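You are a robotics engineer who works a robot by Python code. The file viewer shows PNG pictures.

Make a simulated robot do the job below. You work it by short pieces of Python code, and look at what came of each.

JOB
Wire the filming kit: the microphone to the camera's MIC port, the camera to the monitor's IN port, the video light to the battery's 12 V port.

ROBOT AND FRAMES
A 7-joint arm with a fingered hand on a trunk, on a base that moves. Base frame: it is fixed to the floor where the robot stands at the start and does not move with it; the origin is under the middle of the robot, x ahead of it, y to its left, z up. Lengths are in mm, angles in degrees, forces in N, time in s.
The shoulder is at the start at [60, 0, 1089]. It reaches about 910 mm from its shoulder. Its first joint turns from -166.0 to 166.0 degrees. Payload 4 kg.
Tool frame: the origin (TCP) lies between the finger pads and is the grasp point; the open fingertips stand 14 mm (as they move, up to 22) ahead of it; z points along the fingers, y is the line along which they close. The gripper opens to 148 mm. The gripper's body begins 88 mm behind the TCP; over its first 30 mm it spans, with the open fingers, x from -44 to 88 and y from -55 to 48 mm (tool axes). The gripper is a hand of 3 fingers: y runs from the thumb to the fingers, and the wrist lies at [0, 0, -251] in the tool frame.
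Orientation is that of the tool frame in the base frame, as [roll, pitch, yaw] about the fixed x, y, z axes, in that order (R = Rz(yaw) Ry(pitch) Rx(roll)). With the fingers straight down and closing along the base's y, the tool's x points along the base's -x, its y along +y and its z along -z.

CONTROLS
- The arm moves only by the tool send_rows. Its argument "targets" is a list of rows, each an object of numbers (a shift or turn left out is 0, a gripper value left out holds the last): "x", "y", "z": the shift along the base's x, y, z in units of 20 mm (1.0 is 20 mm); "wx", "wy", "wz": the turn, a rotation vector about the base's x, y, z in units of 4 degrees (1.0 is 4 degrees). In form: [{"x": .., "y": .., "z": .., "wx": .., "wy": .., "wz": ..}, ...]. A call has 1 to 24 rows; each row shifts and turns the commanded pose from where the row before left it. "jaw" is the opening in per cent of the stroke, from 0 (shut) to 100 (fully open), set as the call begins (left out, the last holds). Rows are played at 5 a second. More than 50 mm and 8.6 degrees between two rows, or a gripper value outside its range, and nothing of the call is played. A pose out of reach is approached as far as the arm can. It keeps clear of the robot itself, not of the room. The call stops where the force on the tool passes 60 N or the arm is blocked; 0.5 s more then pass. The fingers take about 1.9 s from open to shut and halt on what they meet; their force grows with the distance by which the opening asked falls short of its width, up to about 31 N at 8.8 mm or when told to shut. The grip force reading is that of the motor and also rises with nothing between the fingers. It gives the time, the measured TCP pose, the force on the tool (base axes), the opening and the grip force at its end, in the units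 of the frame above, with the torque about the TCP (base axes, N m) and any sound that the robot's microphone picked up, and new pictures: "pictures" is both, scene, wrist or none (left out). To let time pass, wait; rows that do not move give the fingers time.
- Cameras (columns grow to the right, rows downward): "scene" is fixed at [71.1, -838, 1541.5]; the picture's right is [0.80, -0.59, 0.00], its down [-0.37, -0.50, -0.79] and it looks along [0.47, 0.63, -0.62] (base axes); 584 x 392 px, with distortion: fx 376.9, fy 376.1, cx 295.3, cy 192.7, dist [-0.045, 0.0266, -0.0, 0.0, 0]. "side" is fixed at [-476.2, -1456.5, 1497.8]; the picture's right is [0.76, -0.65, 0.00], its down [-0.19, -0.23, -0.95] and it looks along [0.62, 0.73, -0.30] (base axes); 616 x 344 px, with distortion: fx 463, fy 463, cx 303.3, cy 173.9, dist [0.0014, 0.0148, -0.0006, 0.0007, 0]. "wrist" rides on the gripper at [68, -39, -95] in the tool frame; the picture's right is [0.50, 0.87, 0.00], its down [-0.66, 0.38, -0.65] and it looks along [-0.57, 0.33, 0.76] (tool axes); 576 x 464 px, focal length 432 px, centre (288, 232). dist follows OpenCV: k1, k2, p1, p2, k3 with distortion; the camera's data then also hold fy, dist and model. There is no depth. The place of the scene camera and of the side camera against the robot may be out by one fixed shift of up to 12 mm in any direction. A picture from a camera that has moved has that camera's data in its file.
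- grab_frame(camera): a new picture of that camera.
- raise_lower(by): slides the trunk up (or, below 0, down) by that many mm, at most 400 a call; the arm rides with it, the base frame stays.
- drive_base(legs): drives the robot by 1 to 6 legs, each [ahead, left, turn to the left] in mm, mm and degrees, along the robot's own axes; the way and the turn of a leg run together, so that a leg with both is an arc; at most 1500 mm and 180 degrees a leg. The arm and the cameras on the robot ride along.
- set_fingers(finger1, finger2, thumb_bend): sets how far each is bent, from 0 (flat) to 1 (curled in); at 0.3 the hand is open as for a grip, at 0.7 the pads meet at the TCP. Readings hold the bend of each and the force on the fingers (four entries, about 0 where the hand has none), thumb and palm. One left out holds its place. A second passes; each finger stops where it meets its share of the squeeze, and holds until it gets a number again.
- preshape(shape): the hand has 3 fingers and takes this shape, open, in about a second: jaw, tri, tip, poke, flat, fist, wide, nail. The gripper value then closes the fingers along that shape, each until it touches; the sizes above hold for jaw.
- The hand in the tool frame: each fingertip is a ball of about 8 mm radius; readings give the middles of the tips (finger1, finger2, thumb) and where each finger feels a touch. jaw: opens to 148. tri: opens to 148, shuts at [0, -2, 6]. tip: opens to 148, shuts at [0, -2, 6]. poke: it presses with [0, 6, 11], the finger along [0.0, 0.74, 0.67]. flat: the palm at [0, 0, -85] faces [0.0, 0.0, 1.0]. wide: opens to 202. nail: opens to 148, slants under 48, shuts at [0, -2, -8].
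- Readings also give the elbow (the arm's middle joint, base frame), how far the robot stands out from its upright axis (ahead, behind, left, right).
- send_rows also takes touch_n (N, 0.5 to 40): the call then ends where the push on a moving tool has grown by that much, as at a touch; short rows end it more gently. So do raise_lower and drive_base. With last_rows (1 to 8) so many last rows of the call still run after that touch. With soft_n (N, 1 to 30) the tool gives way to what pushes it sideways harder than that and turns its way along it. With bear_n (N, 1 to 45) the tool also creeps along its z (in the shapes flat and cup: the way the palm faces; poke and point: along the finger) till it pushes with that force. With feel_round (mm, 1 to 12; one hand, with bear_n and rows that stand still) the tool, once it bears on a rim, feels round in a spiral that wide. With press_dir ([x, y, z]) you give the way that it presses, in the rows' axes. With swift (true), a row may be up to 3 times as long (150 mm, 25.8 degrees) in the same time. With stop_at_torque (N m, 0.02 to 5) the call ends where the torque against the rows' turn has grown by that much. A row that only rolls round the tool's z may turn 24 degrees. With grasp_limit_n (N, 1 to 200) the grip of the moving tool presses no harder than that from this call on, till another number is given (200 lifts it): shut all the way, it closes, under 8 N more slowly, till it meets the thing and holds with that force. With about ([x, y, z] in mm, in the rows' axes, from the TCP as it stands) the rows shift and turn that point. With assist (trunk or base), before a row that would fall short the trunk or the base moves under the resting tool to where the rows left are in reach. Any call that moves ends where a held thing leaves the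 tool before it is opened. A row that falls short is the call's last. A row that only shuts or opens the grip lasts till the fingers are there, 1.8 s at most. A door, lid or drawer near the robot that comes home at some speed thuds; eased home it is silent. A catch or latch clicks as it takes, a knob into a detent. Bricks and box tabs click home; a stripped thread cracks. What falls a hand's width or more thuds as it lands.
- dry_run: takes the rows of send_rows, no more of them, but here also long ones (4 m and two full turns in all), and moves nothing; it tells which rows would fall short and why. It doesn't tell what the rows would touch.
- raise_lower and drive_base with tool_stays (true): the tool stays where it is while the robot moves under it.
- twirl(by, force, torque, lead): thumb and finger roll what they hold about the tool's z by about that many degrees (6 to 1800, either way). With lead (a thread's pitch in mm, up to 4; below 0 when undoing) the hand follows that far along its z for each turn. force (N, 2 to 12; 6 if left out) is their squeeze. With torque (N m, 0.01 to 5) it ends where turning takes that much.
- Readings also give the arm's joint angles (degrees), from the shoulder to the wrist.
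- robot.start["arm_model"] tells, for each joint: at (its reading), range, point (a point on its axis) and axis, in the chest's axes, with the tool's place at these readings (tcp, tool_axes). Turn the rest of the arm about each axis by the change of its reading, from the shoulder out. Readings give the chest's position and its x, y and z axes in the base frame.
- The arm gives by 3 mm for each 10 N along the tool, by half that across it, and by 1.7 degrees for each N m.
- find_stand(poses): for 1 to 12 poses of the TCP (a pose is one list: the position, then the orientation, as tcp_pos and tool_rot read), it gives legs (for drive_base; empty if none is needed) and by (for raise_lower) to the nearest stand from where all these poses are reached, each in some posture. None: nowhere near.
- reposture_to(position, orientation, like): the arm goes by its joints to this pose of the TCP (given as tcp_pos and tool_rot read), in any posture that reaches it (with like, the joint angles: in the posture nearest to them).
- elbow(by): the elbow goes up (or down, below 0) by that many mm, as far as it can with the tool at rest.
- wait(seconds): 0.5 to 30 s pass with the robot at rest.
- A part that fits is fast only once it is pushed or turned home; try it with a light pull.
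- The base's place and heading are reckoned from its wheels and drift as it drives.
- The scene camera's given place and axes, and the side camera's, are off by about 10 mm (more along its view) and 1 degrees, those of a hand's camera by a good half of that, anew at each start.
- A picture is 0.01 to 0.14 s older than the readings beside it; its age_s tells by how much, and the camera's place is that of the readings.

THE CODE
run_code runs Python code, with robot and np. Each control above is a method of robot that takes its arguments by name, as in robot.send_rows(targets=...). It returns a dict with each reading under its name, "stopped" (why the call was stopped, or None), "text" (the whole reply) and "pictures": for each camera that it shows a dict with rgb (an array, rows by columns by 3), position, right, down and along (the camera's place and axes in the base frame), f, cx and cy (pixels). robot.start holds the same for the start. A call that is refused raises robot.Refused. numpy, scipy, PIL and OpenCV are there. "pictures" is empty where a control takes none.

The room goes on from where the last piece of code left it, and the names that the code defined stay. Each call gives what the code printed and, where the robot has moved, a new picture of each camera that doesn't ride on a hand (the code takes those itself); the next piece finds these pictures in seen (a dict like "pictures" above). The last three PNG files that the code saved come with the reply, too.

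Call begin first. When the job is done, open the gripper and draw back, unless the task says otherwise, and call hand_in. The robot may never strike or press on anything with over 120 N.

Request:
begin()

```text
The code runs in /workdir/runs/start0.
time: 0.0
tcp_pos: [205.7, -258.9, 1213.2]
tool_rot: [-180.0, 0.0, 179.9]
ft_force: [-0.5, 0.9, 0.5]
ft_torque: [-0.02, -0.03, 0.01]
width: 147.5
grip_force: 0.0
shape: jaw
bend: [0.3, 0.3, 0.3]
finger forces: [0.0, 0.1, 0.0, 0.0, 0.1, 0.0]
fingertips: [[71.0, 41.6, 5.6], [-70.9, 41.2, 6.7], [-0.3, -82.1, 5.8]]
joint angles: [-8.2, -20.5, -50.0, 100.2, -15.6, 93.1, -130.9]
elbow: [-30.7, -39.5, 1413.0]
trunk travel left (down, up): [-524.0, 66.0]
robot x, y, heading: [-0.1, 3.1, -0.0]
stands out: [288.0, 285.0, 313.0, 350.0]
chest position: [0.1, -0.4, 1087.7]
chest axes: [[1.0, 0.0, 0.0001], [0.0, 1.0, 0.0], [-0.0001, 0.0, 1.0]]
at 0 s; pictures: scene, side
```

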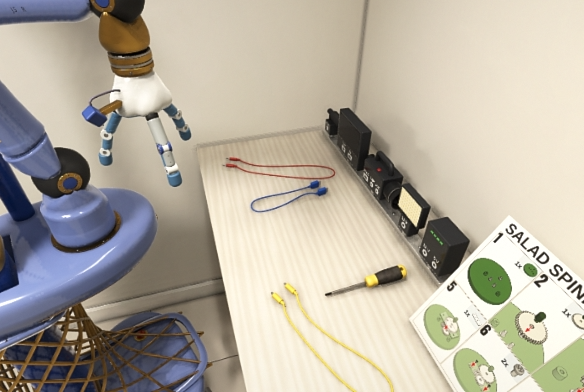

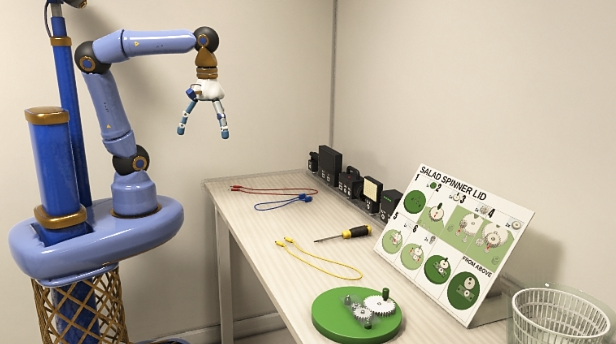

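```python
import cv2, json
from PIL import Image
print(robot.start.keys())
for k,v in robot.start.items():
    if k not in('pictures','text'): print(k, v)
P=robot.start['pictures']
for c in P:
    print(c,{k:v for k,v in P[c].items() if k!='rgb'})
def save(name,rgb,s=1,crop=None):
    im=rgb
    if crop: im=im[crop[1]:crop[3],crop[0]:crop[2]]
    im=cv2.resize(np.ascontiguousarray(im),None,fx=s,fy=s,interpolation=cv2.INTER_CUBIC)
    Image.fromarray(im).save(name)
save('a.png',P['scene']['rgb'],4,(190,80,500,392))
save('b.png',P['side']['rgb'],4,(190,120,480,344))
w=robot.grab_frame(camera='wrist')
print(w.keys())
print(w['text'])
save('c.png',w['pictures']['wrist']['rgb'],1.5)
```

```text
dict_keys(['stopped', 'text', 'time', 'tcp_pos', 'tool_rot', 'ft_force', 'ft_torque', 'width', 'grip_force', 'shape', 'bend', 'finger forces', 'fingertips', 'joint angles', 'elbow', 'trunk travel left (down, up)', 'robot x, y, heading', 'stands out', 'chest position', 'chest axes', 'pictures', 'arm_model'])
stopped None
time 0.0
tcp_pos [205.7, -258.9, 1213.2]
tool_rot [-180.0, 0.0, 179.9]
ft_force [-0.5, 0.9, 0.5]
ft_torque [-0.02, -0.03, 0.01]
width 147.5
grip_force 0.0
shape jaw
bend [0.3, 0.3, 0.3]
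finger forces [0.0, 0.1, 0.0, 0.0, 0.1, 0.0]
fingertips [[71.0, 41.6, 5.6], [-70.9, 41.2, 6.7], [-0.3, -82.1, 5.8]]
joint angles [-8.2, -20.5, -50.0, 100.2, -15.6, 93.1, -130.9]
elbow [-30.7, -39.5, 1413.0]
trunk travel left (down, up) [-524.0, 66.0]
robot x, y, heading [-0.1, 3.1, -0.0]
stands out [288.0, 285.0, 313.0, 350.0]
chest position [0.1, -0.4, 1087.7]
chest axes [[1.0, 0.0, 0.0001], [0.0, 1.0, 0.0], [-0.0001, 0.0, 1.0]]
arm_model {'at': [-8.17, -20.5, -50.03, 100.24, -15.58, 93.14, -130.87], 'range': [[-164.0, 164.0], [-84.0, 118.0], [-147.0, 147.0], [2.0, 147.0], [-164.0, 164.0], [-115.0, 115.0], [-172.0, 172.0]], 'point': [[60.0, 0.0, -161.7], [60.1, 0.0, 0.2], [25.1, -5.0, 94.8], [-30.9, -41.3, 323.7], [39.4, -115.1, 364.5], [205.4, -258.8, 376.5], [205.4, -258.8, 306.5]], 'axis': [[-0.0001, 0.0, -1.0], [-0.1422, 0.9898, 0.0], [-0.3466, -0.0498, 0.9367], [0.6192, 0.7379, 0.2683], [0.755, -0.6535, 0.0548], [0.6544, 0.7561, 0.0001], [0.0001, 0.0001, -1.0]], 'slides': [False, False, False, False, False, False, False], 'tcp': [205.4, -258.8, 125.8], 'tool_axes': [[-1.0, 0.0001, -0.0001], [0.0001, 1.0, 0.0001], [0.0001, 0.0001, -1.0]]}
scene {'position': array([  71.1, -838. , 1541.5]), 'right': array([ 0.8038, -0.5949,  0.    ]), 'down': array([-0.3675, -0.4966, -0.7863]), 'along': array([ 0.4678,  0.632 , -0.6178]), 'f': 376.9, 'cx': 295.3, 'cy': 192.7, 'fy': 376.1, 'dist': array([-0.045 ,  0.0266, -0.    ,  0.    ,  0.    ]), 'model': 'radial', 'age_s': 0.065}
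wrist {'position': array([ 138.5, -296.9, 1310.1]), 'right': array([-5.010e-01,  8.655e-01, -1.000e-04]), 'down': array([0.6545, 0.3789, 0.6543]), 'along': array([ 0.5662,  0.3277, -0.7563]), 'f': 432.0, 'cx': 288.0, 'cy': 232.0, 'age_s': 0.017}
side {'position': array([ -476.2, -1456.5,  1497.8]), 'right': array([ 0.76, -0.65,  0.  ]), 'down': array([-0.1938, -0.2267, -0.9545]), 'along': array([ 0.6204,  0.7254, -0.2982]), 'f': 463.0, 'cx': 303.3, 'cy': 173.9, 'fy': 463.0, 'dist': array([ 0.0014,  0.0148, -0.0006,  0.0007,  0.    ]), 'model': 'radial', 'age_s': 0.079}
dict_keys(['stopped', 'text', 'taken', 'pictures'])
taken
at 0 s; pictures: a.png, b.png, c.png
```

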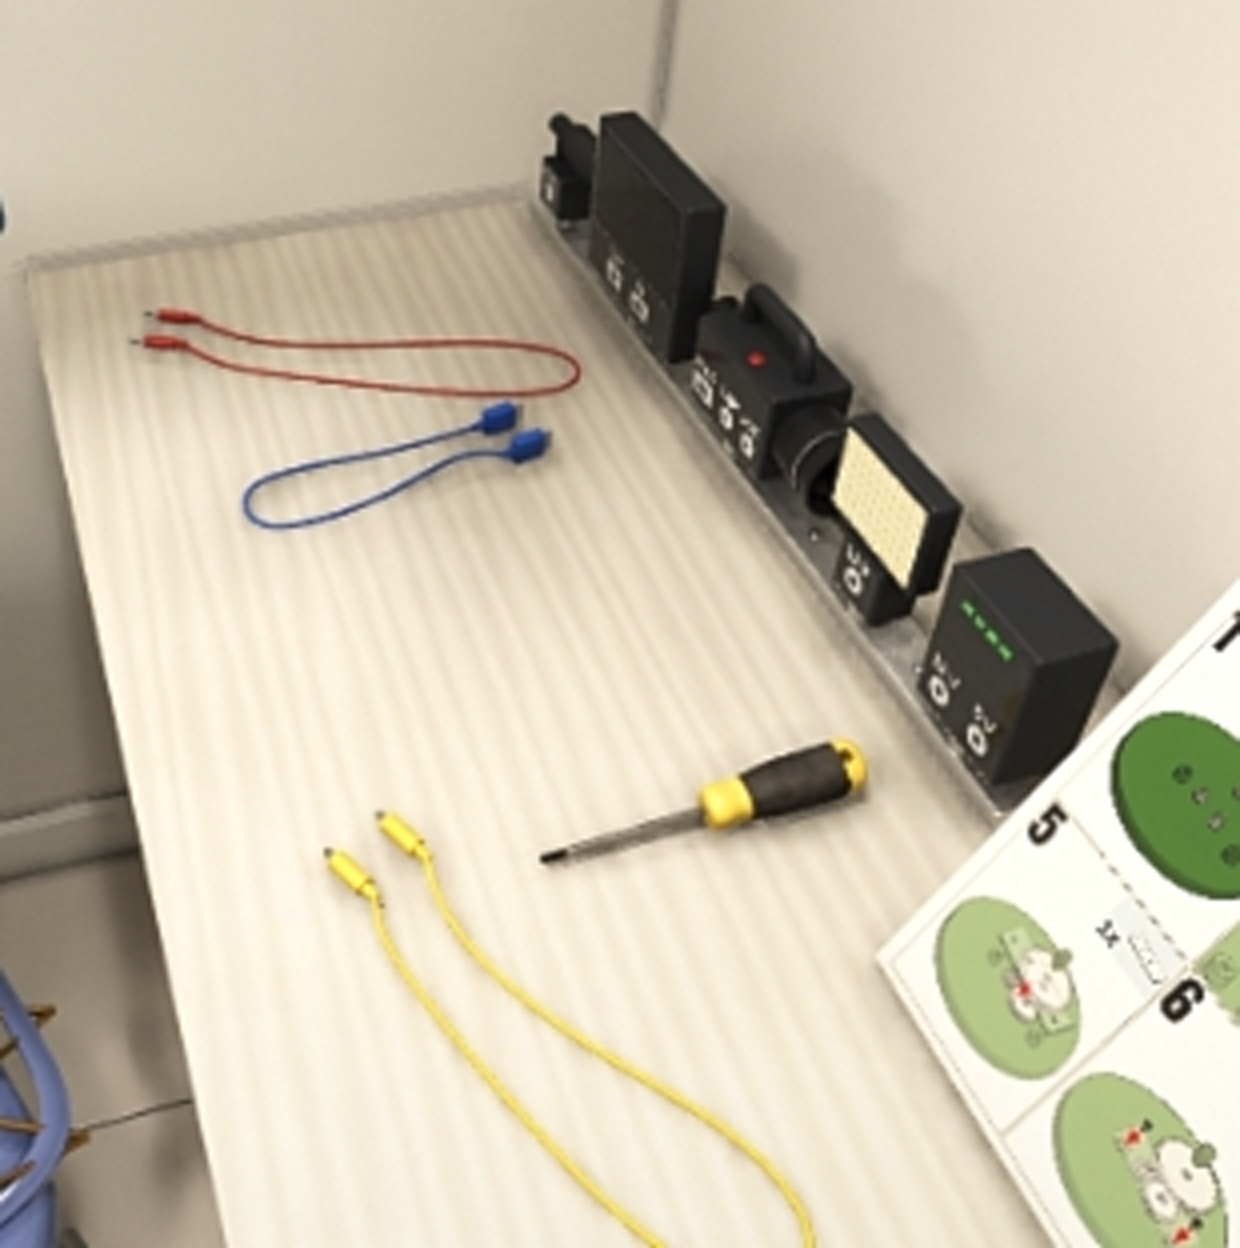

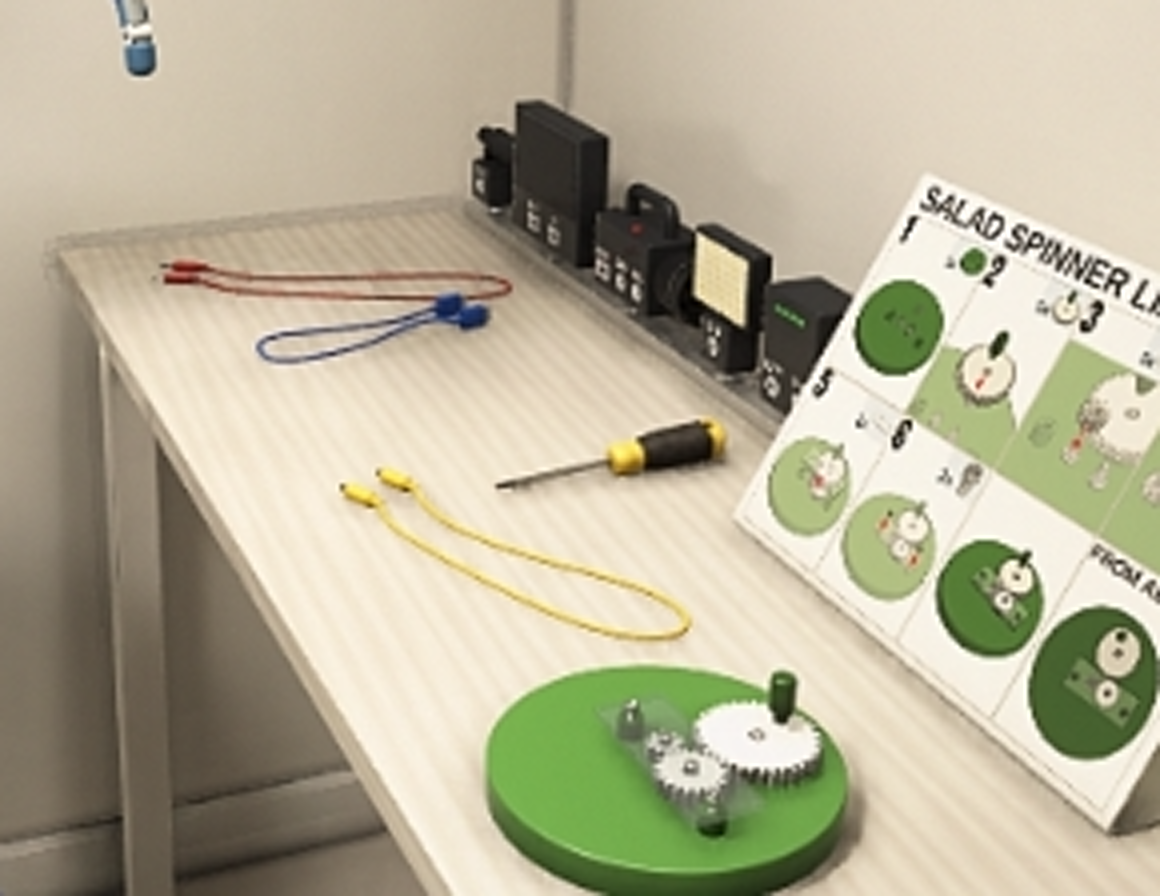

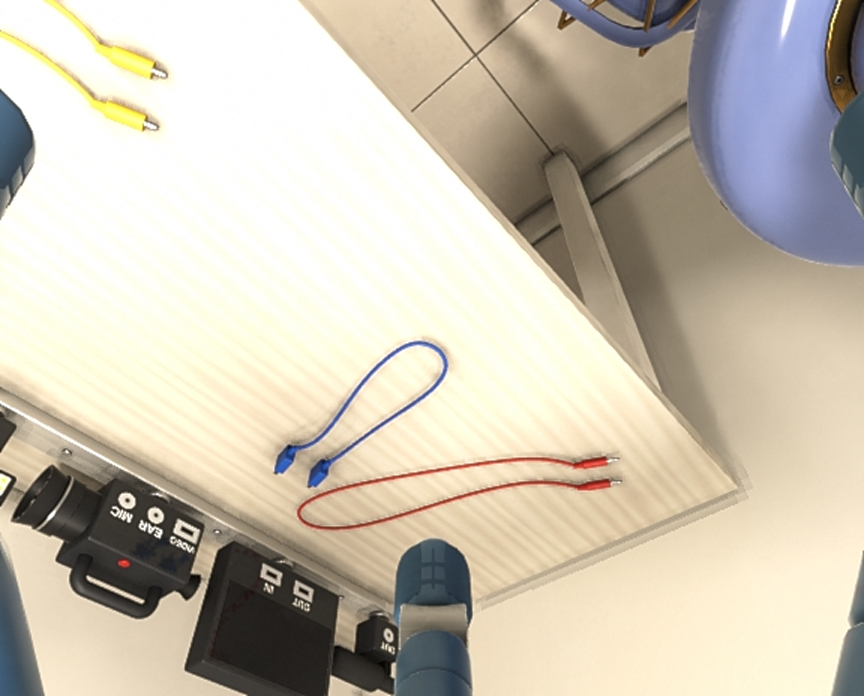

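```python
from scipy.spatial.transform import Rotation as Rot
from scipy.optimize import least_squares
def ray(cam,u,v):
    fx=cam['f']; fy=cam.get('fy',fx)
    x=(u-cam['cx'])/fx; y=(v-cam['cy'])/fy
    if 'dist' in cam and cam['dist'] is not None:
        K=np.array([[fx,0,cam['cx']],[0,fy,cam['cy']],[0,0,1.]])
        x,y=cv2.undistortPoints(np.array([[[u,v]]],float),K,np.array(cam['dist'],float))[0,0]
    d=x*np.array(cam['right'])+y*np.array(cam['down'])+np.array(cam['along'])
    return np.array(cam['position'],float),d/np.linalg.norm(d)
def proj(cam,p):
    d=np.array(p,float)-cam['position']
    q=np.array([d@cam['right'],d@cam['down'],d@cam['along']])
    fx=cam['f']; fy=cam.get('fy',fx)
    K=np.array([[fx,0,cam['cx']],[0,fy,cam['cy']],[0,0,1.]])
    dist=np.array(cam.get('dist',np.zeros(5)),float)
    return cv2.projectPoints(q.reshape(1,3),np.zeros(3),np.zeros(3),K,dist)[0][0,0]
def tri(obs):
    A=np.zeros((3,3));b=np.zeros(3)
    for cam,u,v in obs:
        o,d=ray(cam,u,v);M=np.eye(3)-np.outer(d,d);A+=M;b+=M@o
    p=np.linalg.solve(A,b)
    return p,[np.round(proj(c,p)-[u,v],1).tolist() for c,u,v in obs]
def onz(cam,u,v,z):
    o,d=ray(cam,u,v);return o+d*(z-o[2])/d[2]
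np.set_printoptions(precision=1,suppress=True)
S=P['scene'];D=P['side'];W=w['pictures']['wrist']
def sa(u,v): return (S,190+(u+.5)/4-.5,80+(v+.5)/4-.5)
def sb(u,v): return (D,190+(u+.5)/4-.5,120+(v+.5)/4-.5)
def sc(u,v): return (W,(u+.5)/1.5-.5,(v+.5)/1.5-.5)
pts={'redA':[sa(178,317),sb(188,267),sc(595,485)],'redB':[sa(163,343),sb(183,277),sc(592,462)],
'blueA':[sa(500,417),sb(447,305),sc(319,473)],'blueB':[sa(528,445),sb(472,317),sc(286,459)],
'yelA':[sa(400,833),sb(396,480),sc(125,115)],'yelB':[sa(349,871),sb(360,495),sc(133,63)],
'corner':[sa(28,262),sb(52,245),sc(742,487)],
'MIC':[sa(747,445),sb(636,297),sc(127,500)],'EAR':[sa(727,417),sb(621,283),sc(156,516)],'VIDEO':[sa(704,389),sb(602,268),sc(186,531)],
'IN':[sa(640,305),sb(553,235),sc(271,574)],'OUT':[sa(614,274),sb(533,218),sc(303,592)],'micOUT':[sa(549,190),sb(481,184),sc(388,635)],
'light':[sa(853,580),sb(712,345)],'bat1':[sa(938,690),sb(771,386)]}
for k,o in pts.items(): print(k,*tri(o))
```

```text
redA [541.1 151.5 855.8] [[-1.4, -3.2], [3.4, -0.6], [3.6, -9.3]]
redB [512.5 122.  857.4] [[-0.9, -3.4], [2.7, -0.3], [3.0, -8.8]]
blueA [ 664.8 -127.5  863.3] [[-1.4, -3.6], [2.7, -1.3], [2.4, -10.5]]
blueB [ 662.5 -166.1  861.8] [[-0.9, -3.7], [2.4, -1.3], [2.5, -10.7]]
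yelA [ 382.9 -395.7  852.5] [[0.1, -3.7], [3.3, -1.0], [6.2, -13.5]]
yelB [ 344.9 -399.2  851.8] [[-0.1, -3.8], [3.8, -0.9], [6.7, -14.3]]
corner [476.1 320.7 847.1] [[-2.4, -1.9], [4.4, 0.5], [5.8, -4.2]]
MIC [ 757.2 -294.2  898. ] [[-0.3, -3.9], [1.8, -1.8], [3.0, -12.3]]
EAR [ 768.6 -262.3  899.8] [[-0.5, -4.2], [1.7, -1.5], [2.2, -11.8]]
VIDEO [ 776.2 -228.8  903.3] [[-1.0, -4.4], [1.8, -1.1], [1.4, -11.2]]
IN [ 813.1 -119.3  904.1] [[-1.2, -3.5], [1.7, -1.2], [1.0, -9.9]]
OUT [824.2 -75.5 908.9] [[-1.2, -3.9], [1.6, -0.9], [0.3, -9.8]]
micOUT [870.6  61.4 909.1] [[-1.2, -2.9], [1.5, -1.2], [0.2, -8.8]]
light [ 689.3 -446.5  903.9] [[-1.0, 0.2], [0.7, -0.2]]
bat1 [ 661.  -536.6  900.8] [[-0.7, 0.1], [0.5, -0.2]]
at 0 s; pictures: none, as the robot has not moved
```

```python
import time
last=robot.start
def Rof(rpy): return Rot.from_euler('xyz',rpy,degrees=True).as_matrix()
def rpy(R): return Rot.from_matrix(R).as_euler('xyz',degrees=True)
def upd(r):
    global last
    if 'tcp_pos' in r: last=r
    return r
def cur(): return np.array(last['tcp_pos'],float),Rof(last['tool_rot'])
def brief(r=None):
    r=r or last
    print('t',r['time'],'p',r['tcp_pos'],'rot',r['tool_rot'],'F',r['ft_force'],'T',r['ft_torque'],'w',r['width'],'g',r['grip_force'],'stop',r['stopped'])
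def mkrows(dp,dr,n):
    return [dict(x=dp[0]/20/n,y=dp[1]/20/n,z=dp[2]/20/n,wx=dr[0]/4/n,wy=dr[1]/4/n,wz=dr[2]/4/n) for _ in range(n)]
def Rtool(yaw,tilt):
    # yaw: heading of -tool x ; tilt: fingers lean forward along the heading
    R0=np.array([[-1,0,0],[0,1,0],[0,0,-1.]])
    return Rot.from_euler('z',yaw,degrees=True).as_matrix()@Rot.from_euler('y',-tilt,degrees=True).as_matrix()@R0
print(Rtool(0,30))
for sh in ['tip','nail','jaw']:
    r=upd(robot.preshape(shape=sh))
    ims=[]
    for j in [20,8]:
        r=upd(robot.send_rows(targets=[{}]*3,jaw=j,pictures='both'))
        print(sh,j,r['width'],r['fingertips'],r['bend'])
        sd=robot.grab_frame(camera='side')['pictures']['side']['rgb']
        a=cv2.resize(r['pictures']['scene']['rgb'][30:230,50:230],(418,464),interpolation=cv2.INTER_CUBIC)
        b=cv2.resize(sd[50:160,155:255],(422,464),interpolation=cv2.INTER_CUBIC)
        ims.append(np.hstack([r['pictures']['wrist']['rgb'],a,b]))
    save(sh+'.png',np.vstack(ims))
print(r['text'])
```

```text
[[-0.9  0.   0.5]
 [ 0.   1.   0. ]
 [-0.5  0.  -0.9]]
tip 20 30.2 [[17.7, 10.4, 4.8], [-17.7, 10.6, 5.2], [0.0, -23.4, 4.7]] [0.64, 0.64, 0.61]
tip 8 12.0 [[11.1, 6.2, 6.9], [-10.9, 5.5, 5.9], [-0.5, -14.3, 5.9]] [0.67, 0.67, 0.67]
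nail 20 29.9 [[20.5, 12.5, -7.5], [-20.2, 12.0, -7.7], [-0.4, -22.8, -7.7]] [0.67, 0.67, 0.56]
nail 8 12.4 [[11.5, 7.3, -8.5], [-12.3, 7.0, -8.7], [0.0, -14.7, -8.2]] [0.72, 0.72, 0.6]
jaw 20 29.1 [[18.7, 10.4, 6.0], [-18.6, 12.1, 5.8], [-0.3, -23.0, 6.6]] [0.62, 0.62, 0.62]
jaw 8 13.1 [[10.9, 6.7, 4.6], [-11.0, 7.2, 4.1], [-0.5, -13.1, 4.9]] [0.68, 0.68, 0.67]
time: 16.1
tcp_pos: [205.7, -258.9, 1213.2]
tool_rot: [-180.0, 0.0, 179.9]
ft_force: [-0.3, -0.9, 0.2]
mean force: [0.17, -0.05, 0.03]
ft_torque: [-0.03, 0.02, 0.0]
width: 13.1
grip_force: 0.0
shape: jaw
bend: [0.68, 0.68, 0.67]
finger forces: [0.1, 0.0, 0.1, 0.1, 0.0, 0.1]
fingertips: [[10.9, 6.7, 4.6], [-11.0, 7.2, 4.1], [-0.5, -13.1, 4.9]]
joint angles: [-8.2, -20.5, -50.0, 100.2, -15.6, 93.1, -130.9]
elbow: [-30.7, -39.5, 1413.0]
joints allow a turn about the tool's z of: [320.0, -80.0]
trunk travel left (down, up): [-524.0, 66.0]
robot x, y, heading: [-0.1, 3.1, -0.0]
stands out: [261.0, 285.0, 313.0, 319.0]
chest position: [0.1, -0.4, 1087.7]
chest axes: [[1.0, 0.0, 0.0], [0.0, 1.0, 0.0], [0.0, 0.0, 1.0]]
at 16 s; pictures: scene, side, tip.png, nail.png, jaw.png
```

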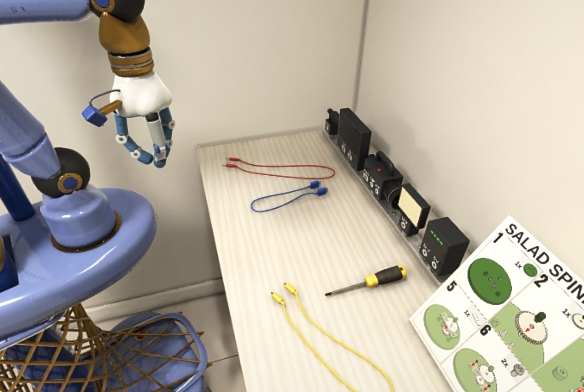

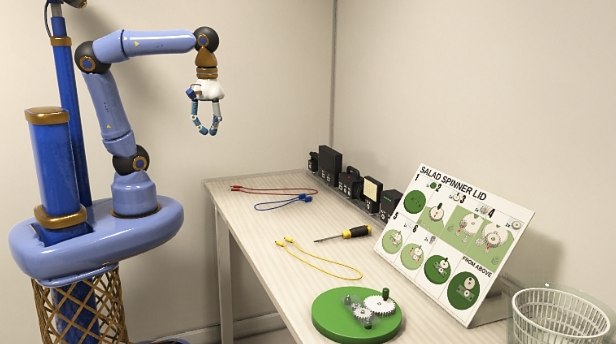

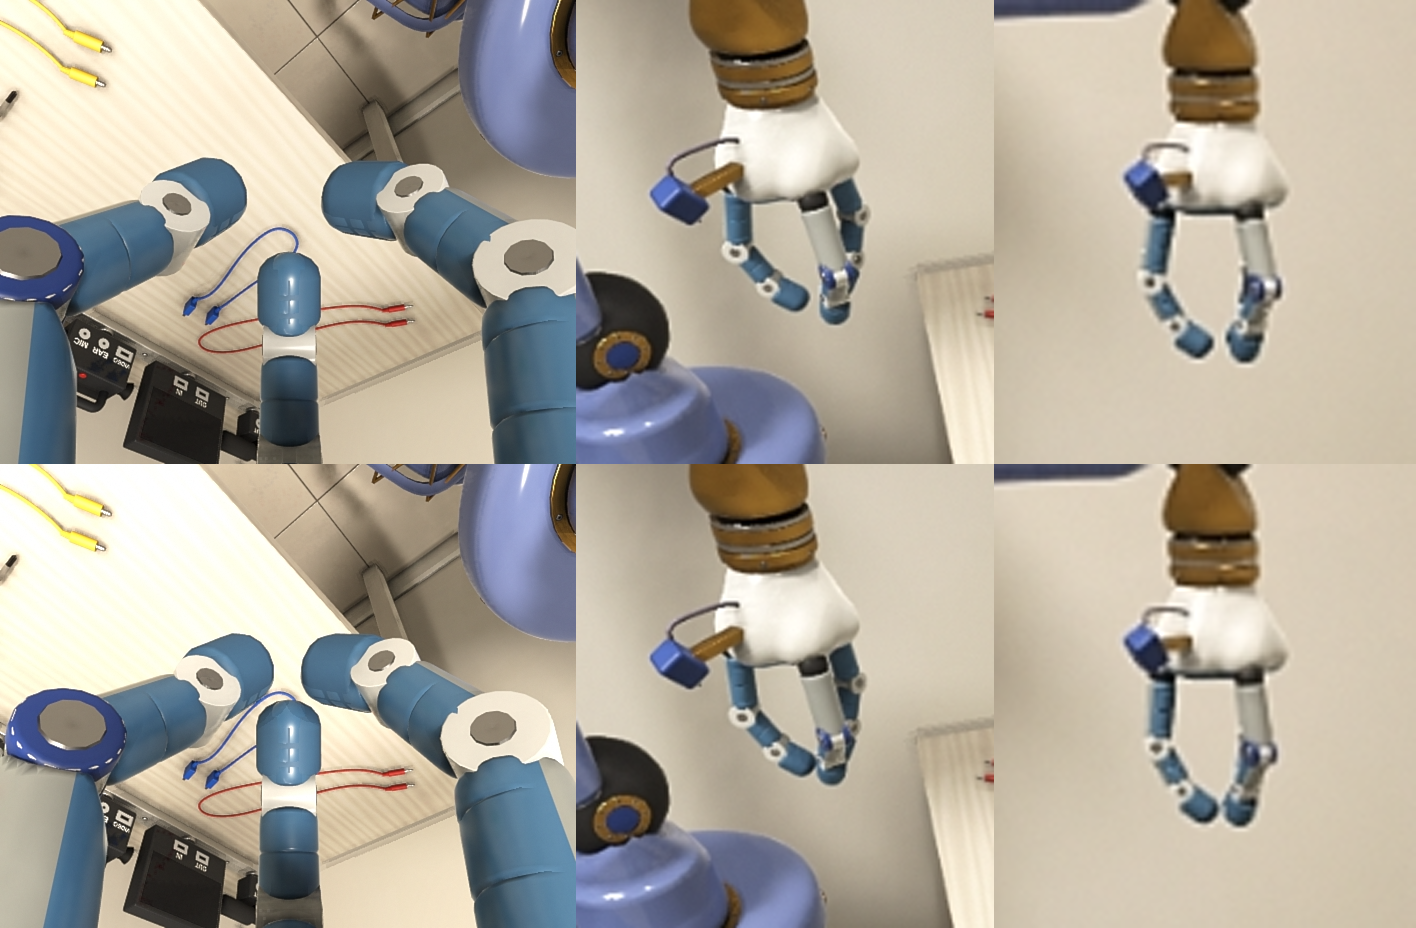

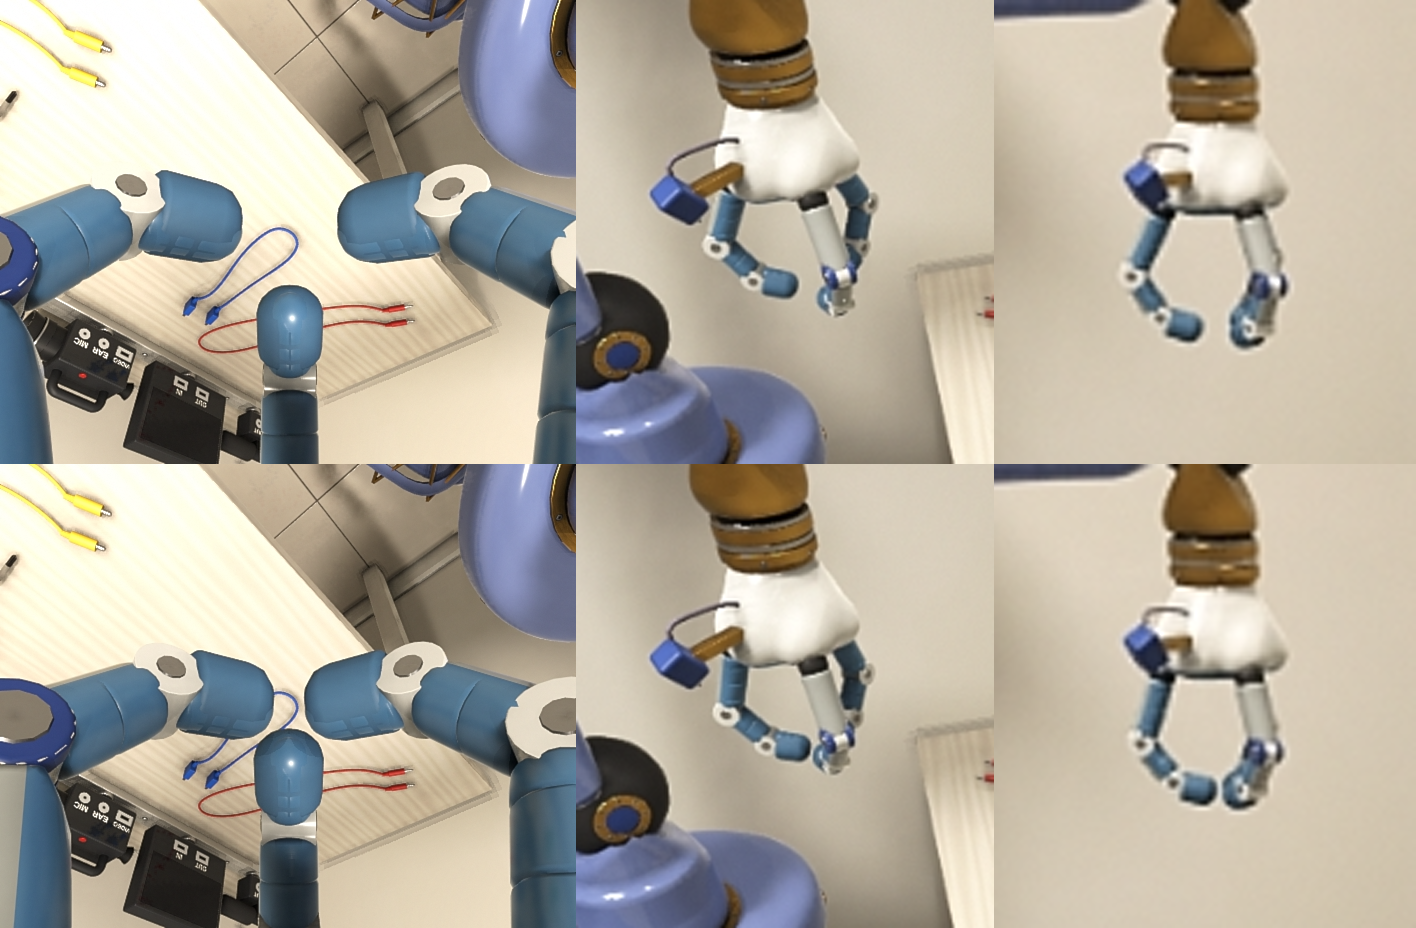

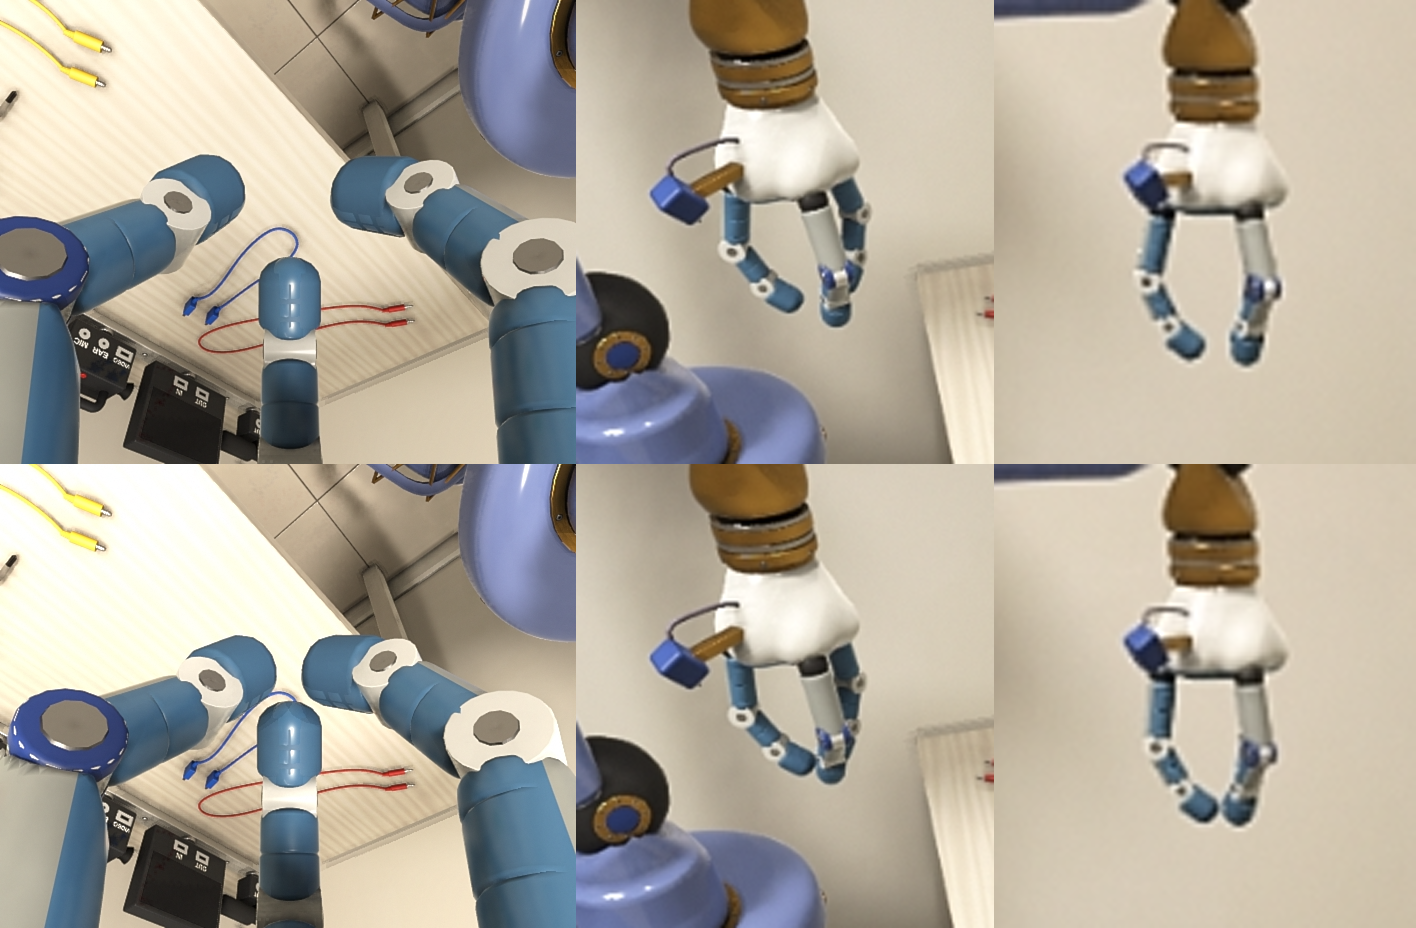

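```python
import pickle
SHOTS=[]
def shot(tag=''):
    c=robot.grab_frame(camera='wrist')['pictures']['wrist']
    p,R=cur()
    d=dict(cam=c,p=p,R=R,tag=tag,tips=np.array(last['fingertips']),base=last['robot x, y, heading'])
    SHOTS.append(d); return len(SHOTS)-1
def delta(p,R):
    p0,R0=cur()
    return np.array(p,float)-p0, Rot.from_matrix(R@R0.T).as_rotvec(degrees=True)
def move(p,R=None,mm=25,deg=5,check=True,quiet=False,**kw):
    if R is None: R=cur()[1]
    dp,dr=delta(p,R)
    n=int(max(1,np.ceil(np.linalg.norm(dp)/mm),np.ceil(np.linalg.norm(dr)/deg)))
    if check:
        m=min(n,24)
        t=robot.dry_run(targets=mkrows(dp,dr,m))
        if check=='print': print(t['text'])
        if 'short' in t['text'] and not okdry(t):
            print('DRY:',t['text']); raise RuntimeError('unreachable')
    rows=mkrows(dp,dr,n)
    while rows:
        r=upd(robot.send_rows(targets=rows[:24],**kw)); rows=rows[24:]
        if r['stopped']: break
    if not quiet: brief()
    return r
dp,dr=delta([430,-250,1100],Rtool(-20,0))
t=robot.dry_run(targets=mkrows(dp,dr,10)); print({k:v for k,v in t.items()})
dp,dr=delta([1430,-250,1100],Rtool(-20,0))
t=robot.dry_run(targets=mkrows(dp,dr,10)); print({k:v for k,v in t.items()})
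```

```text
{'stopped': None, 'text': 'every row is in reach\nfingertips at the last pose, as now bent (base frame): [[421.0, -239.0, 1096.0], [442.0, -247.0, 1096.0], [425.0, -262.0, 1096.0]]', 'every row is in reach': '', 'fingertips at the last pose, as now bent (base frame)': [[421.0, -239.0, 1096.0], [442.0, -247.0, 1096.0], [425.0, -262.0, 1096.0]], 'pictures': {}}
{'stopped': None, 'text': 'would fall short: row 3, 4, 5, 6, 7, 8, 9, 10 (row 3: joint 6 at its end (1 is at the shoulder); short by 3.0 mm and 0.0 degrees; no clear posture reaches the last pose from here; with assist the robot looks for a place from which the rows are in reach)\nfingertips at the last pose, as now bent (base frame): [[1421.0, -239.0, 1096.0], [1442.0, -247.0, 1096.0], [1425.0, -262.0, 1096.0]]', 'would fall short': 'row 3, 4, 5, 6, 7, 8, 9, 10 (row 3: joint 6 at its end (1 is at the shoulder); short by 3.0 mm and 0.0 degrees; no clear posture reaches the last pose from here; with assist the robot looks for a place from which the rows are in reach)', 'fingertips at the last pose, as now bent (base frame)': [[1421.0, -239.0, 1096.0], [1442.0, -247.0, 1096.0], [1425.0, -262.0, 1096.0]], 'pictures': {}}
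at 16 s; pictures: scene, side
```

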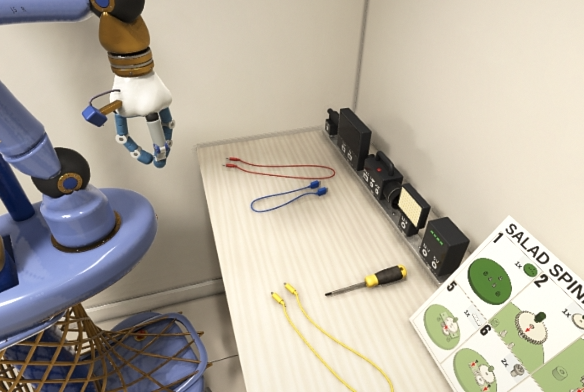

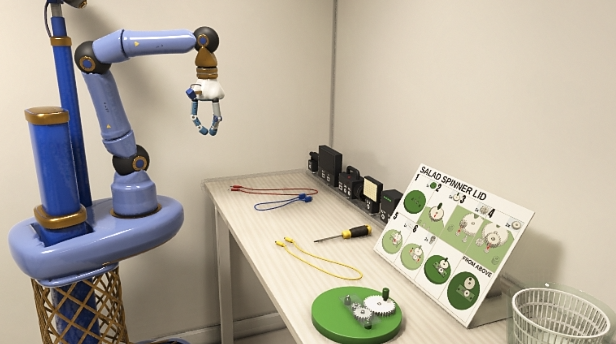

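```python
def okdry(t): return t['text'].startswith('every row is in reach')
upd(robot.send_rows(targets=[{}],jaw=100))
def look(p,R,tag=''):
    move(p,R); upd(robot.wait(seconds=0.5)); i=shot(tag); print(i,last['joint angles'],last['chest position']); return i
def grid(ids,name,cols=2,s=1):
    ims=[SHOTS[i]['cam']['rgb'] for i in ids]
    while len(ims)%cols: ims.append(np.zeros_like(ims[0]))
    save(name,np.vstack([np.hstack(ims[k:k+cols]) for k in range(0,len(ims),cols)]),s)
ids=[]
ids.append(look([430,-250,1100],Rtool(-20,0)))
ids.append(look([500,-250,1060],Rtool(-50,10)))
ids.append(look([600,-280,1000],Rtool(-50,25)))
ids.append(look([620,-150,1000],Rtool(-50,25)))
grid(ids,'a.png',2,1.4)
```

```text
t 20.5 p [429.9, -249.3, 1101.0] rot [180.0, -0.1, 159.9] F [-1.0, 0.0, -0.1] T [0.0, 0.01, 0.0] w 147.9 g 0.1 stop None
0 [-5.2, 21.6, -51.5, 90.3, 17.3, 76.5, -118.6] [0.3, -0.4, 1087.7]
t 22.9 p [500.2, -251.0, 1061.5] rot [179.7, 10.1, 130.0] F [0.4, -0.3, 0.5] T [0.02, -0.02, -0.01] w 147.9 g 0.1 stop None
1 [-12.6, 30.1, -56.9, 91.1, 25.7, 63.1, -88.4] [0.3, -0.4, 1087.9]
t 24.8 p [598.9, -280.7, 1000.3] rot [-179.8, 24.9, 130.1] F [-0.1, -0.3, 0.2] T [0.02, -0.04, 0.02] w 147.9 g 0.0 stop None
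2 [-10.4, 42.5, -51.9, 86.6, 33.1, 43.1, -86.3] [0.3, -0.4, 1087.5]
t 27.0 p [619.7, -150.6, 1001.1] rot [-179.8, 25.1, 130.1] F [-0.4, 0.3, -0.2] T [0.01, 0.01, 0.01] w 147.9 g 0.0 stop None
3 [-30.1, 43.2, -58.0, 90.6, 29.9, 44.3, -70.8] [0.3, -0.3, 1087.9]
at 27 s; pictures: scene, side, a.png
```

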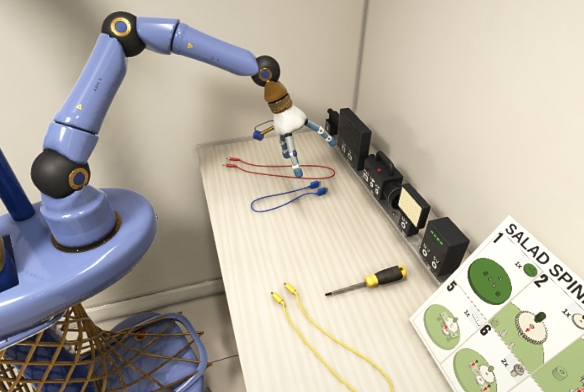

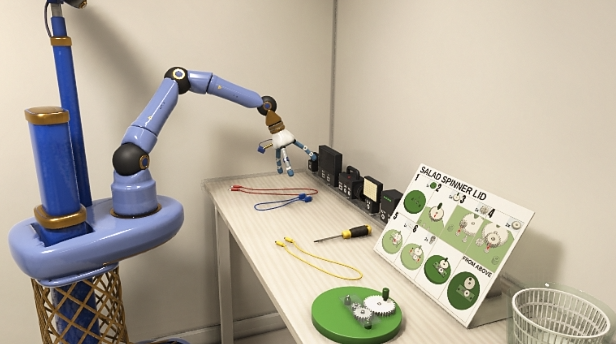

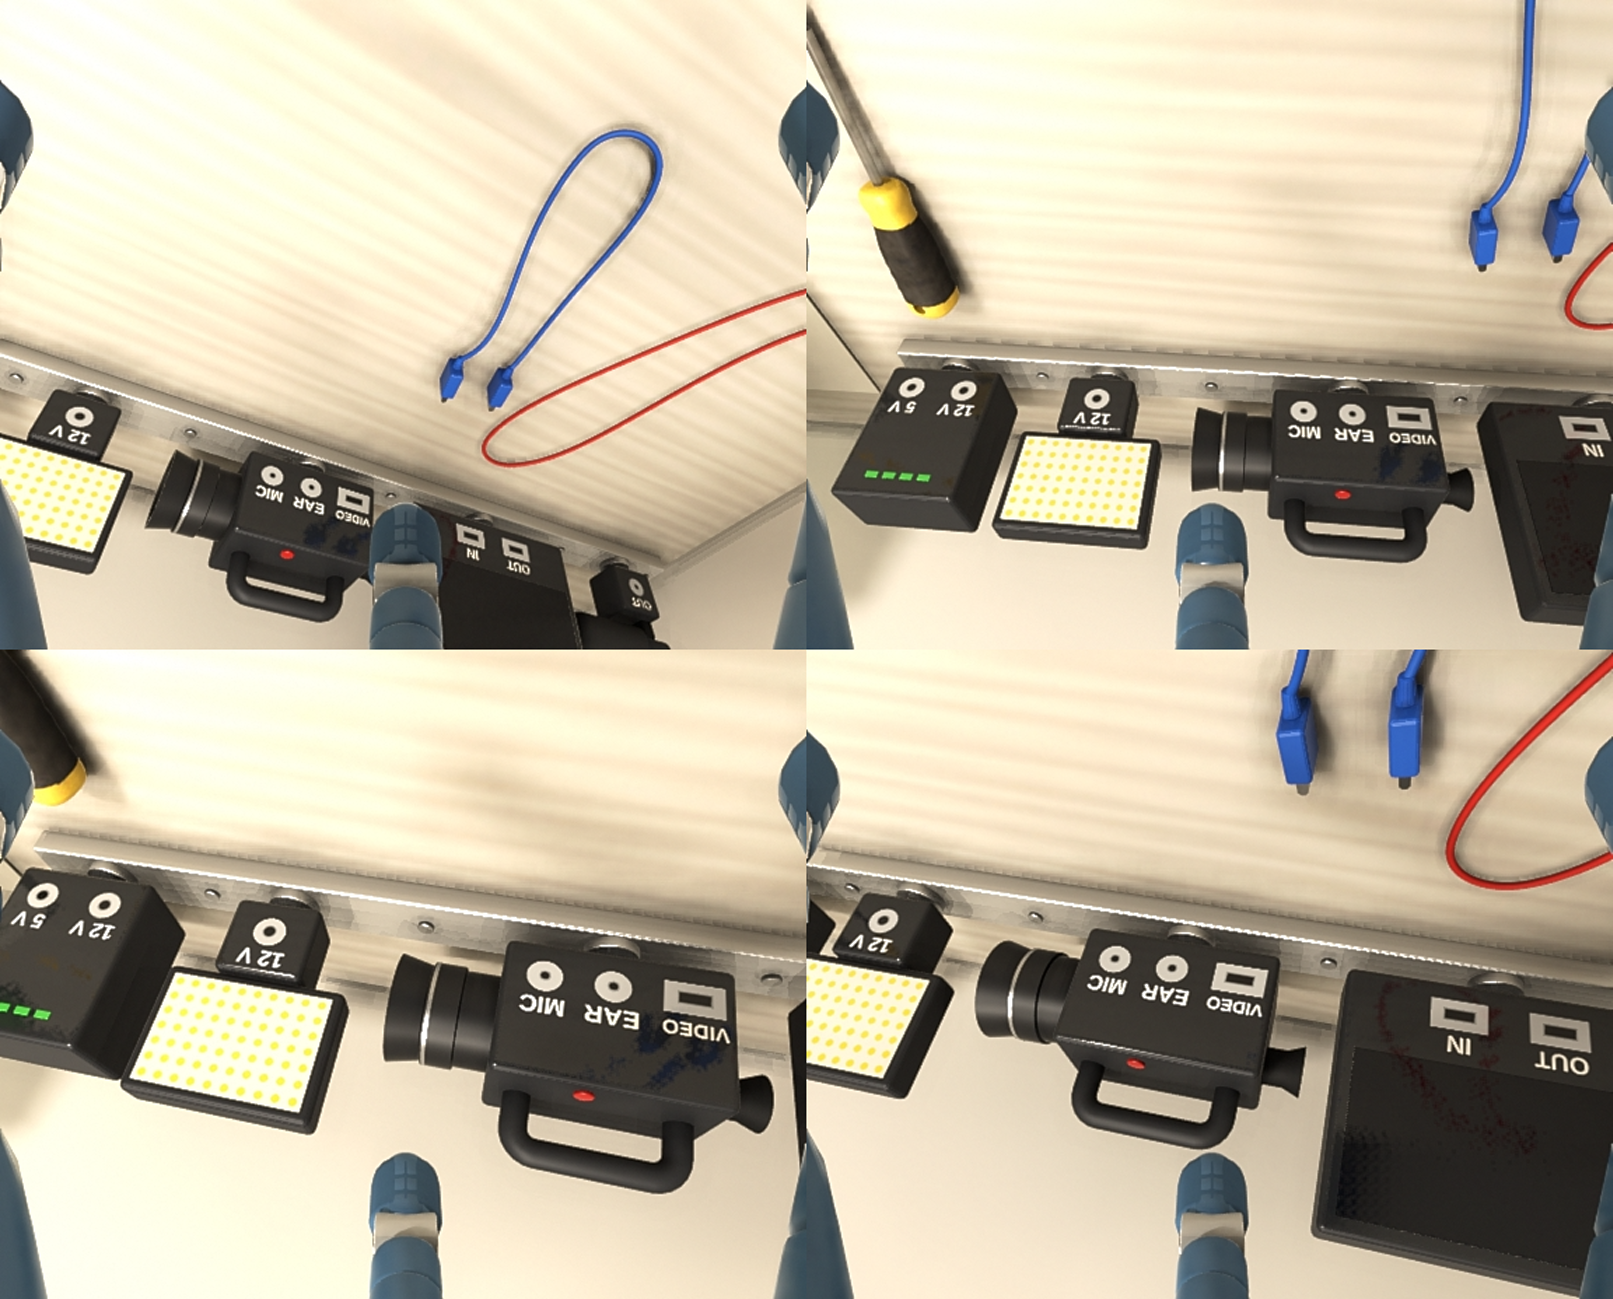

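```python
ids=[]
ids.append(look([660,-20,1000],Rtool(-50,25)))
ids.append(look([660,-120,990],Rtool(-50,0)))
ids.append(look([660,-150,950],Rtool(-100,0)))
ids.append(look([650,-150,950],Rtool(-140,0)))
grid(ids,'a.png',2,1.4)
```

```text
t 29.1 p [661.6, -18.6, 998.8] rot [179.8, 25.0, 129.8] F [0.0, -0.5, -0.1] T [0.01, -0.03, -0.02] w 147.9 g 0.0 stop None
4 [-40.9, 50.9, -60.4, 79.4, 30.1, 53.4, -55.0] [-0.6, 0.2, 1088.6]
t 31.1 p [659.1, -120.7, 990.2] rot [-179.9, 0.2, 130.1] F [-0.6, 0.4, -0.7] T [-0.01, 0.02, -0.01] w 147.9 g 0.0 stop None
5 [-6.1, 57.8, -45.2, 49.2, 37.0, 83.9, -66.6] [-0.5, 0.1, 1088.6]
t 34.1 p [661.3, -150.0, 949.0] rot [-179.8, -0.3, 80.0] F [0.8, 0.7, 0.3] T [0.02, -0.01, -0.01] w 147.9 g 0.0 stop None
6 [-4.8, 63.2, -50.8, 49.5, 44.4, 82.4, -21.7] [-0.5, 0.1, 1088.9]
t 36.8 p [649.0, -149.7, 951.9] rot [-180.0, 0.1, 39.6] F [-0.5, 0.2, -0.1] T [0.01, 0.03, 0.01] w 147.9 g 0.1 stop None
7 [-8.7, 63.4, -57.6, 55.1, 49.5, 82.4, 14.6] [0.1, -0.3, 1089.9]
at 37 s; pictures: scene, side, a.png
```

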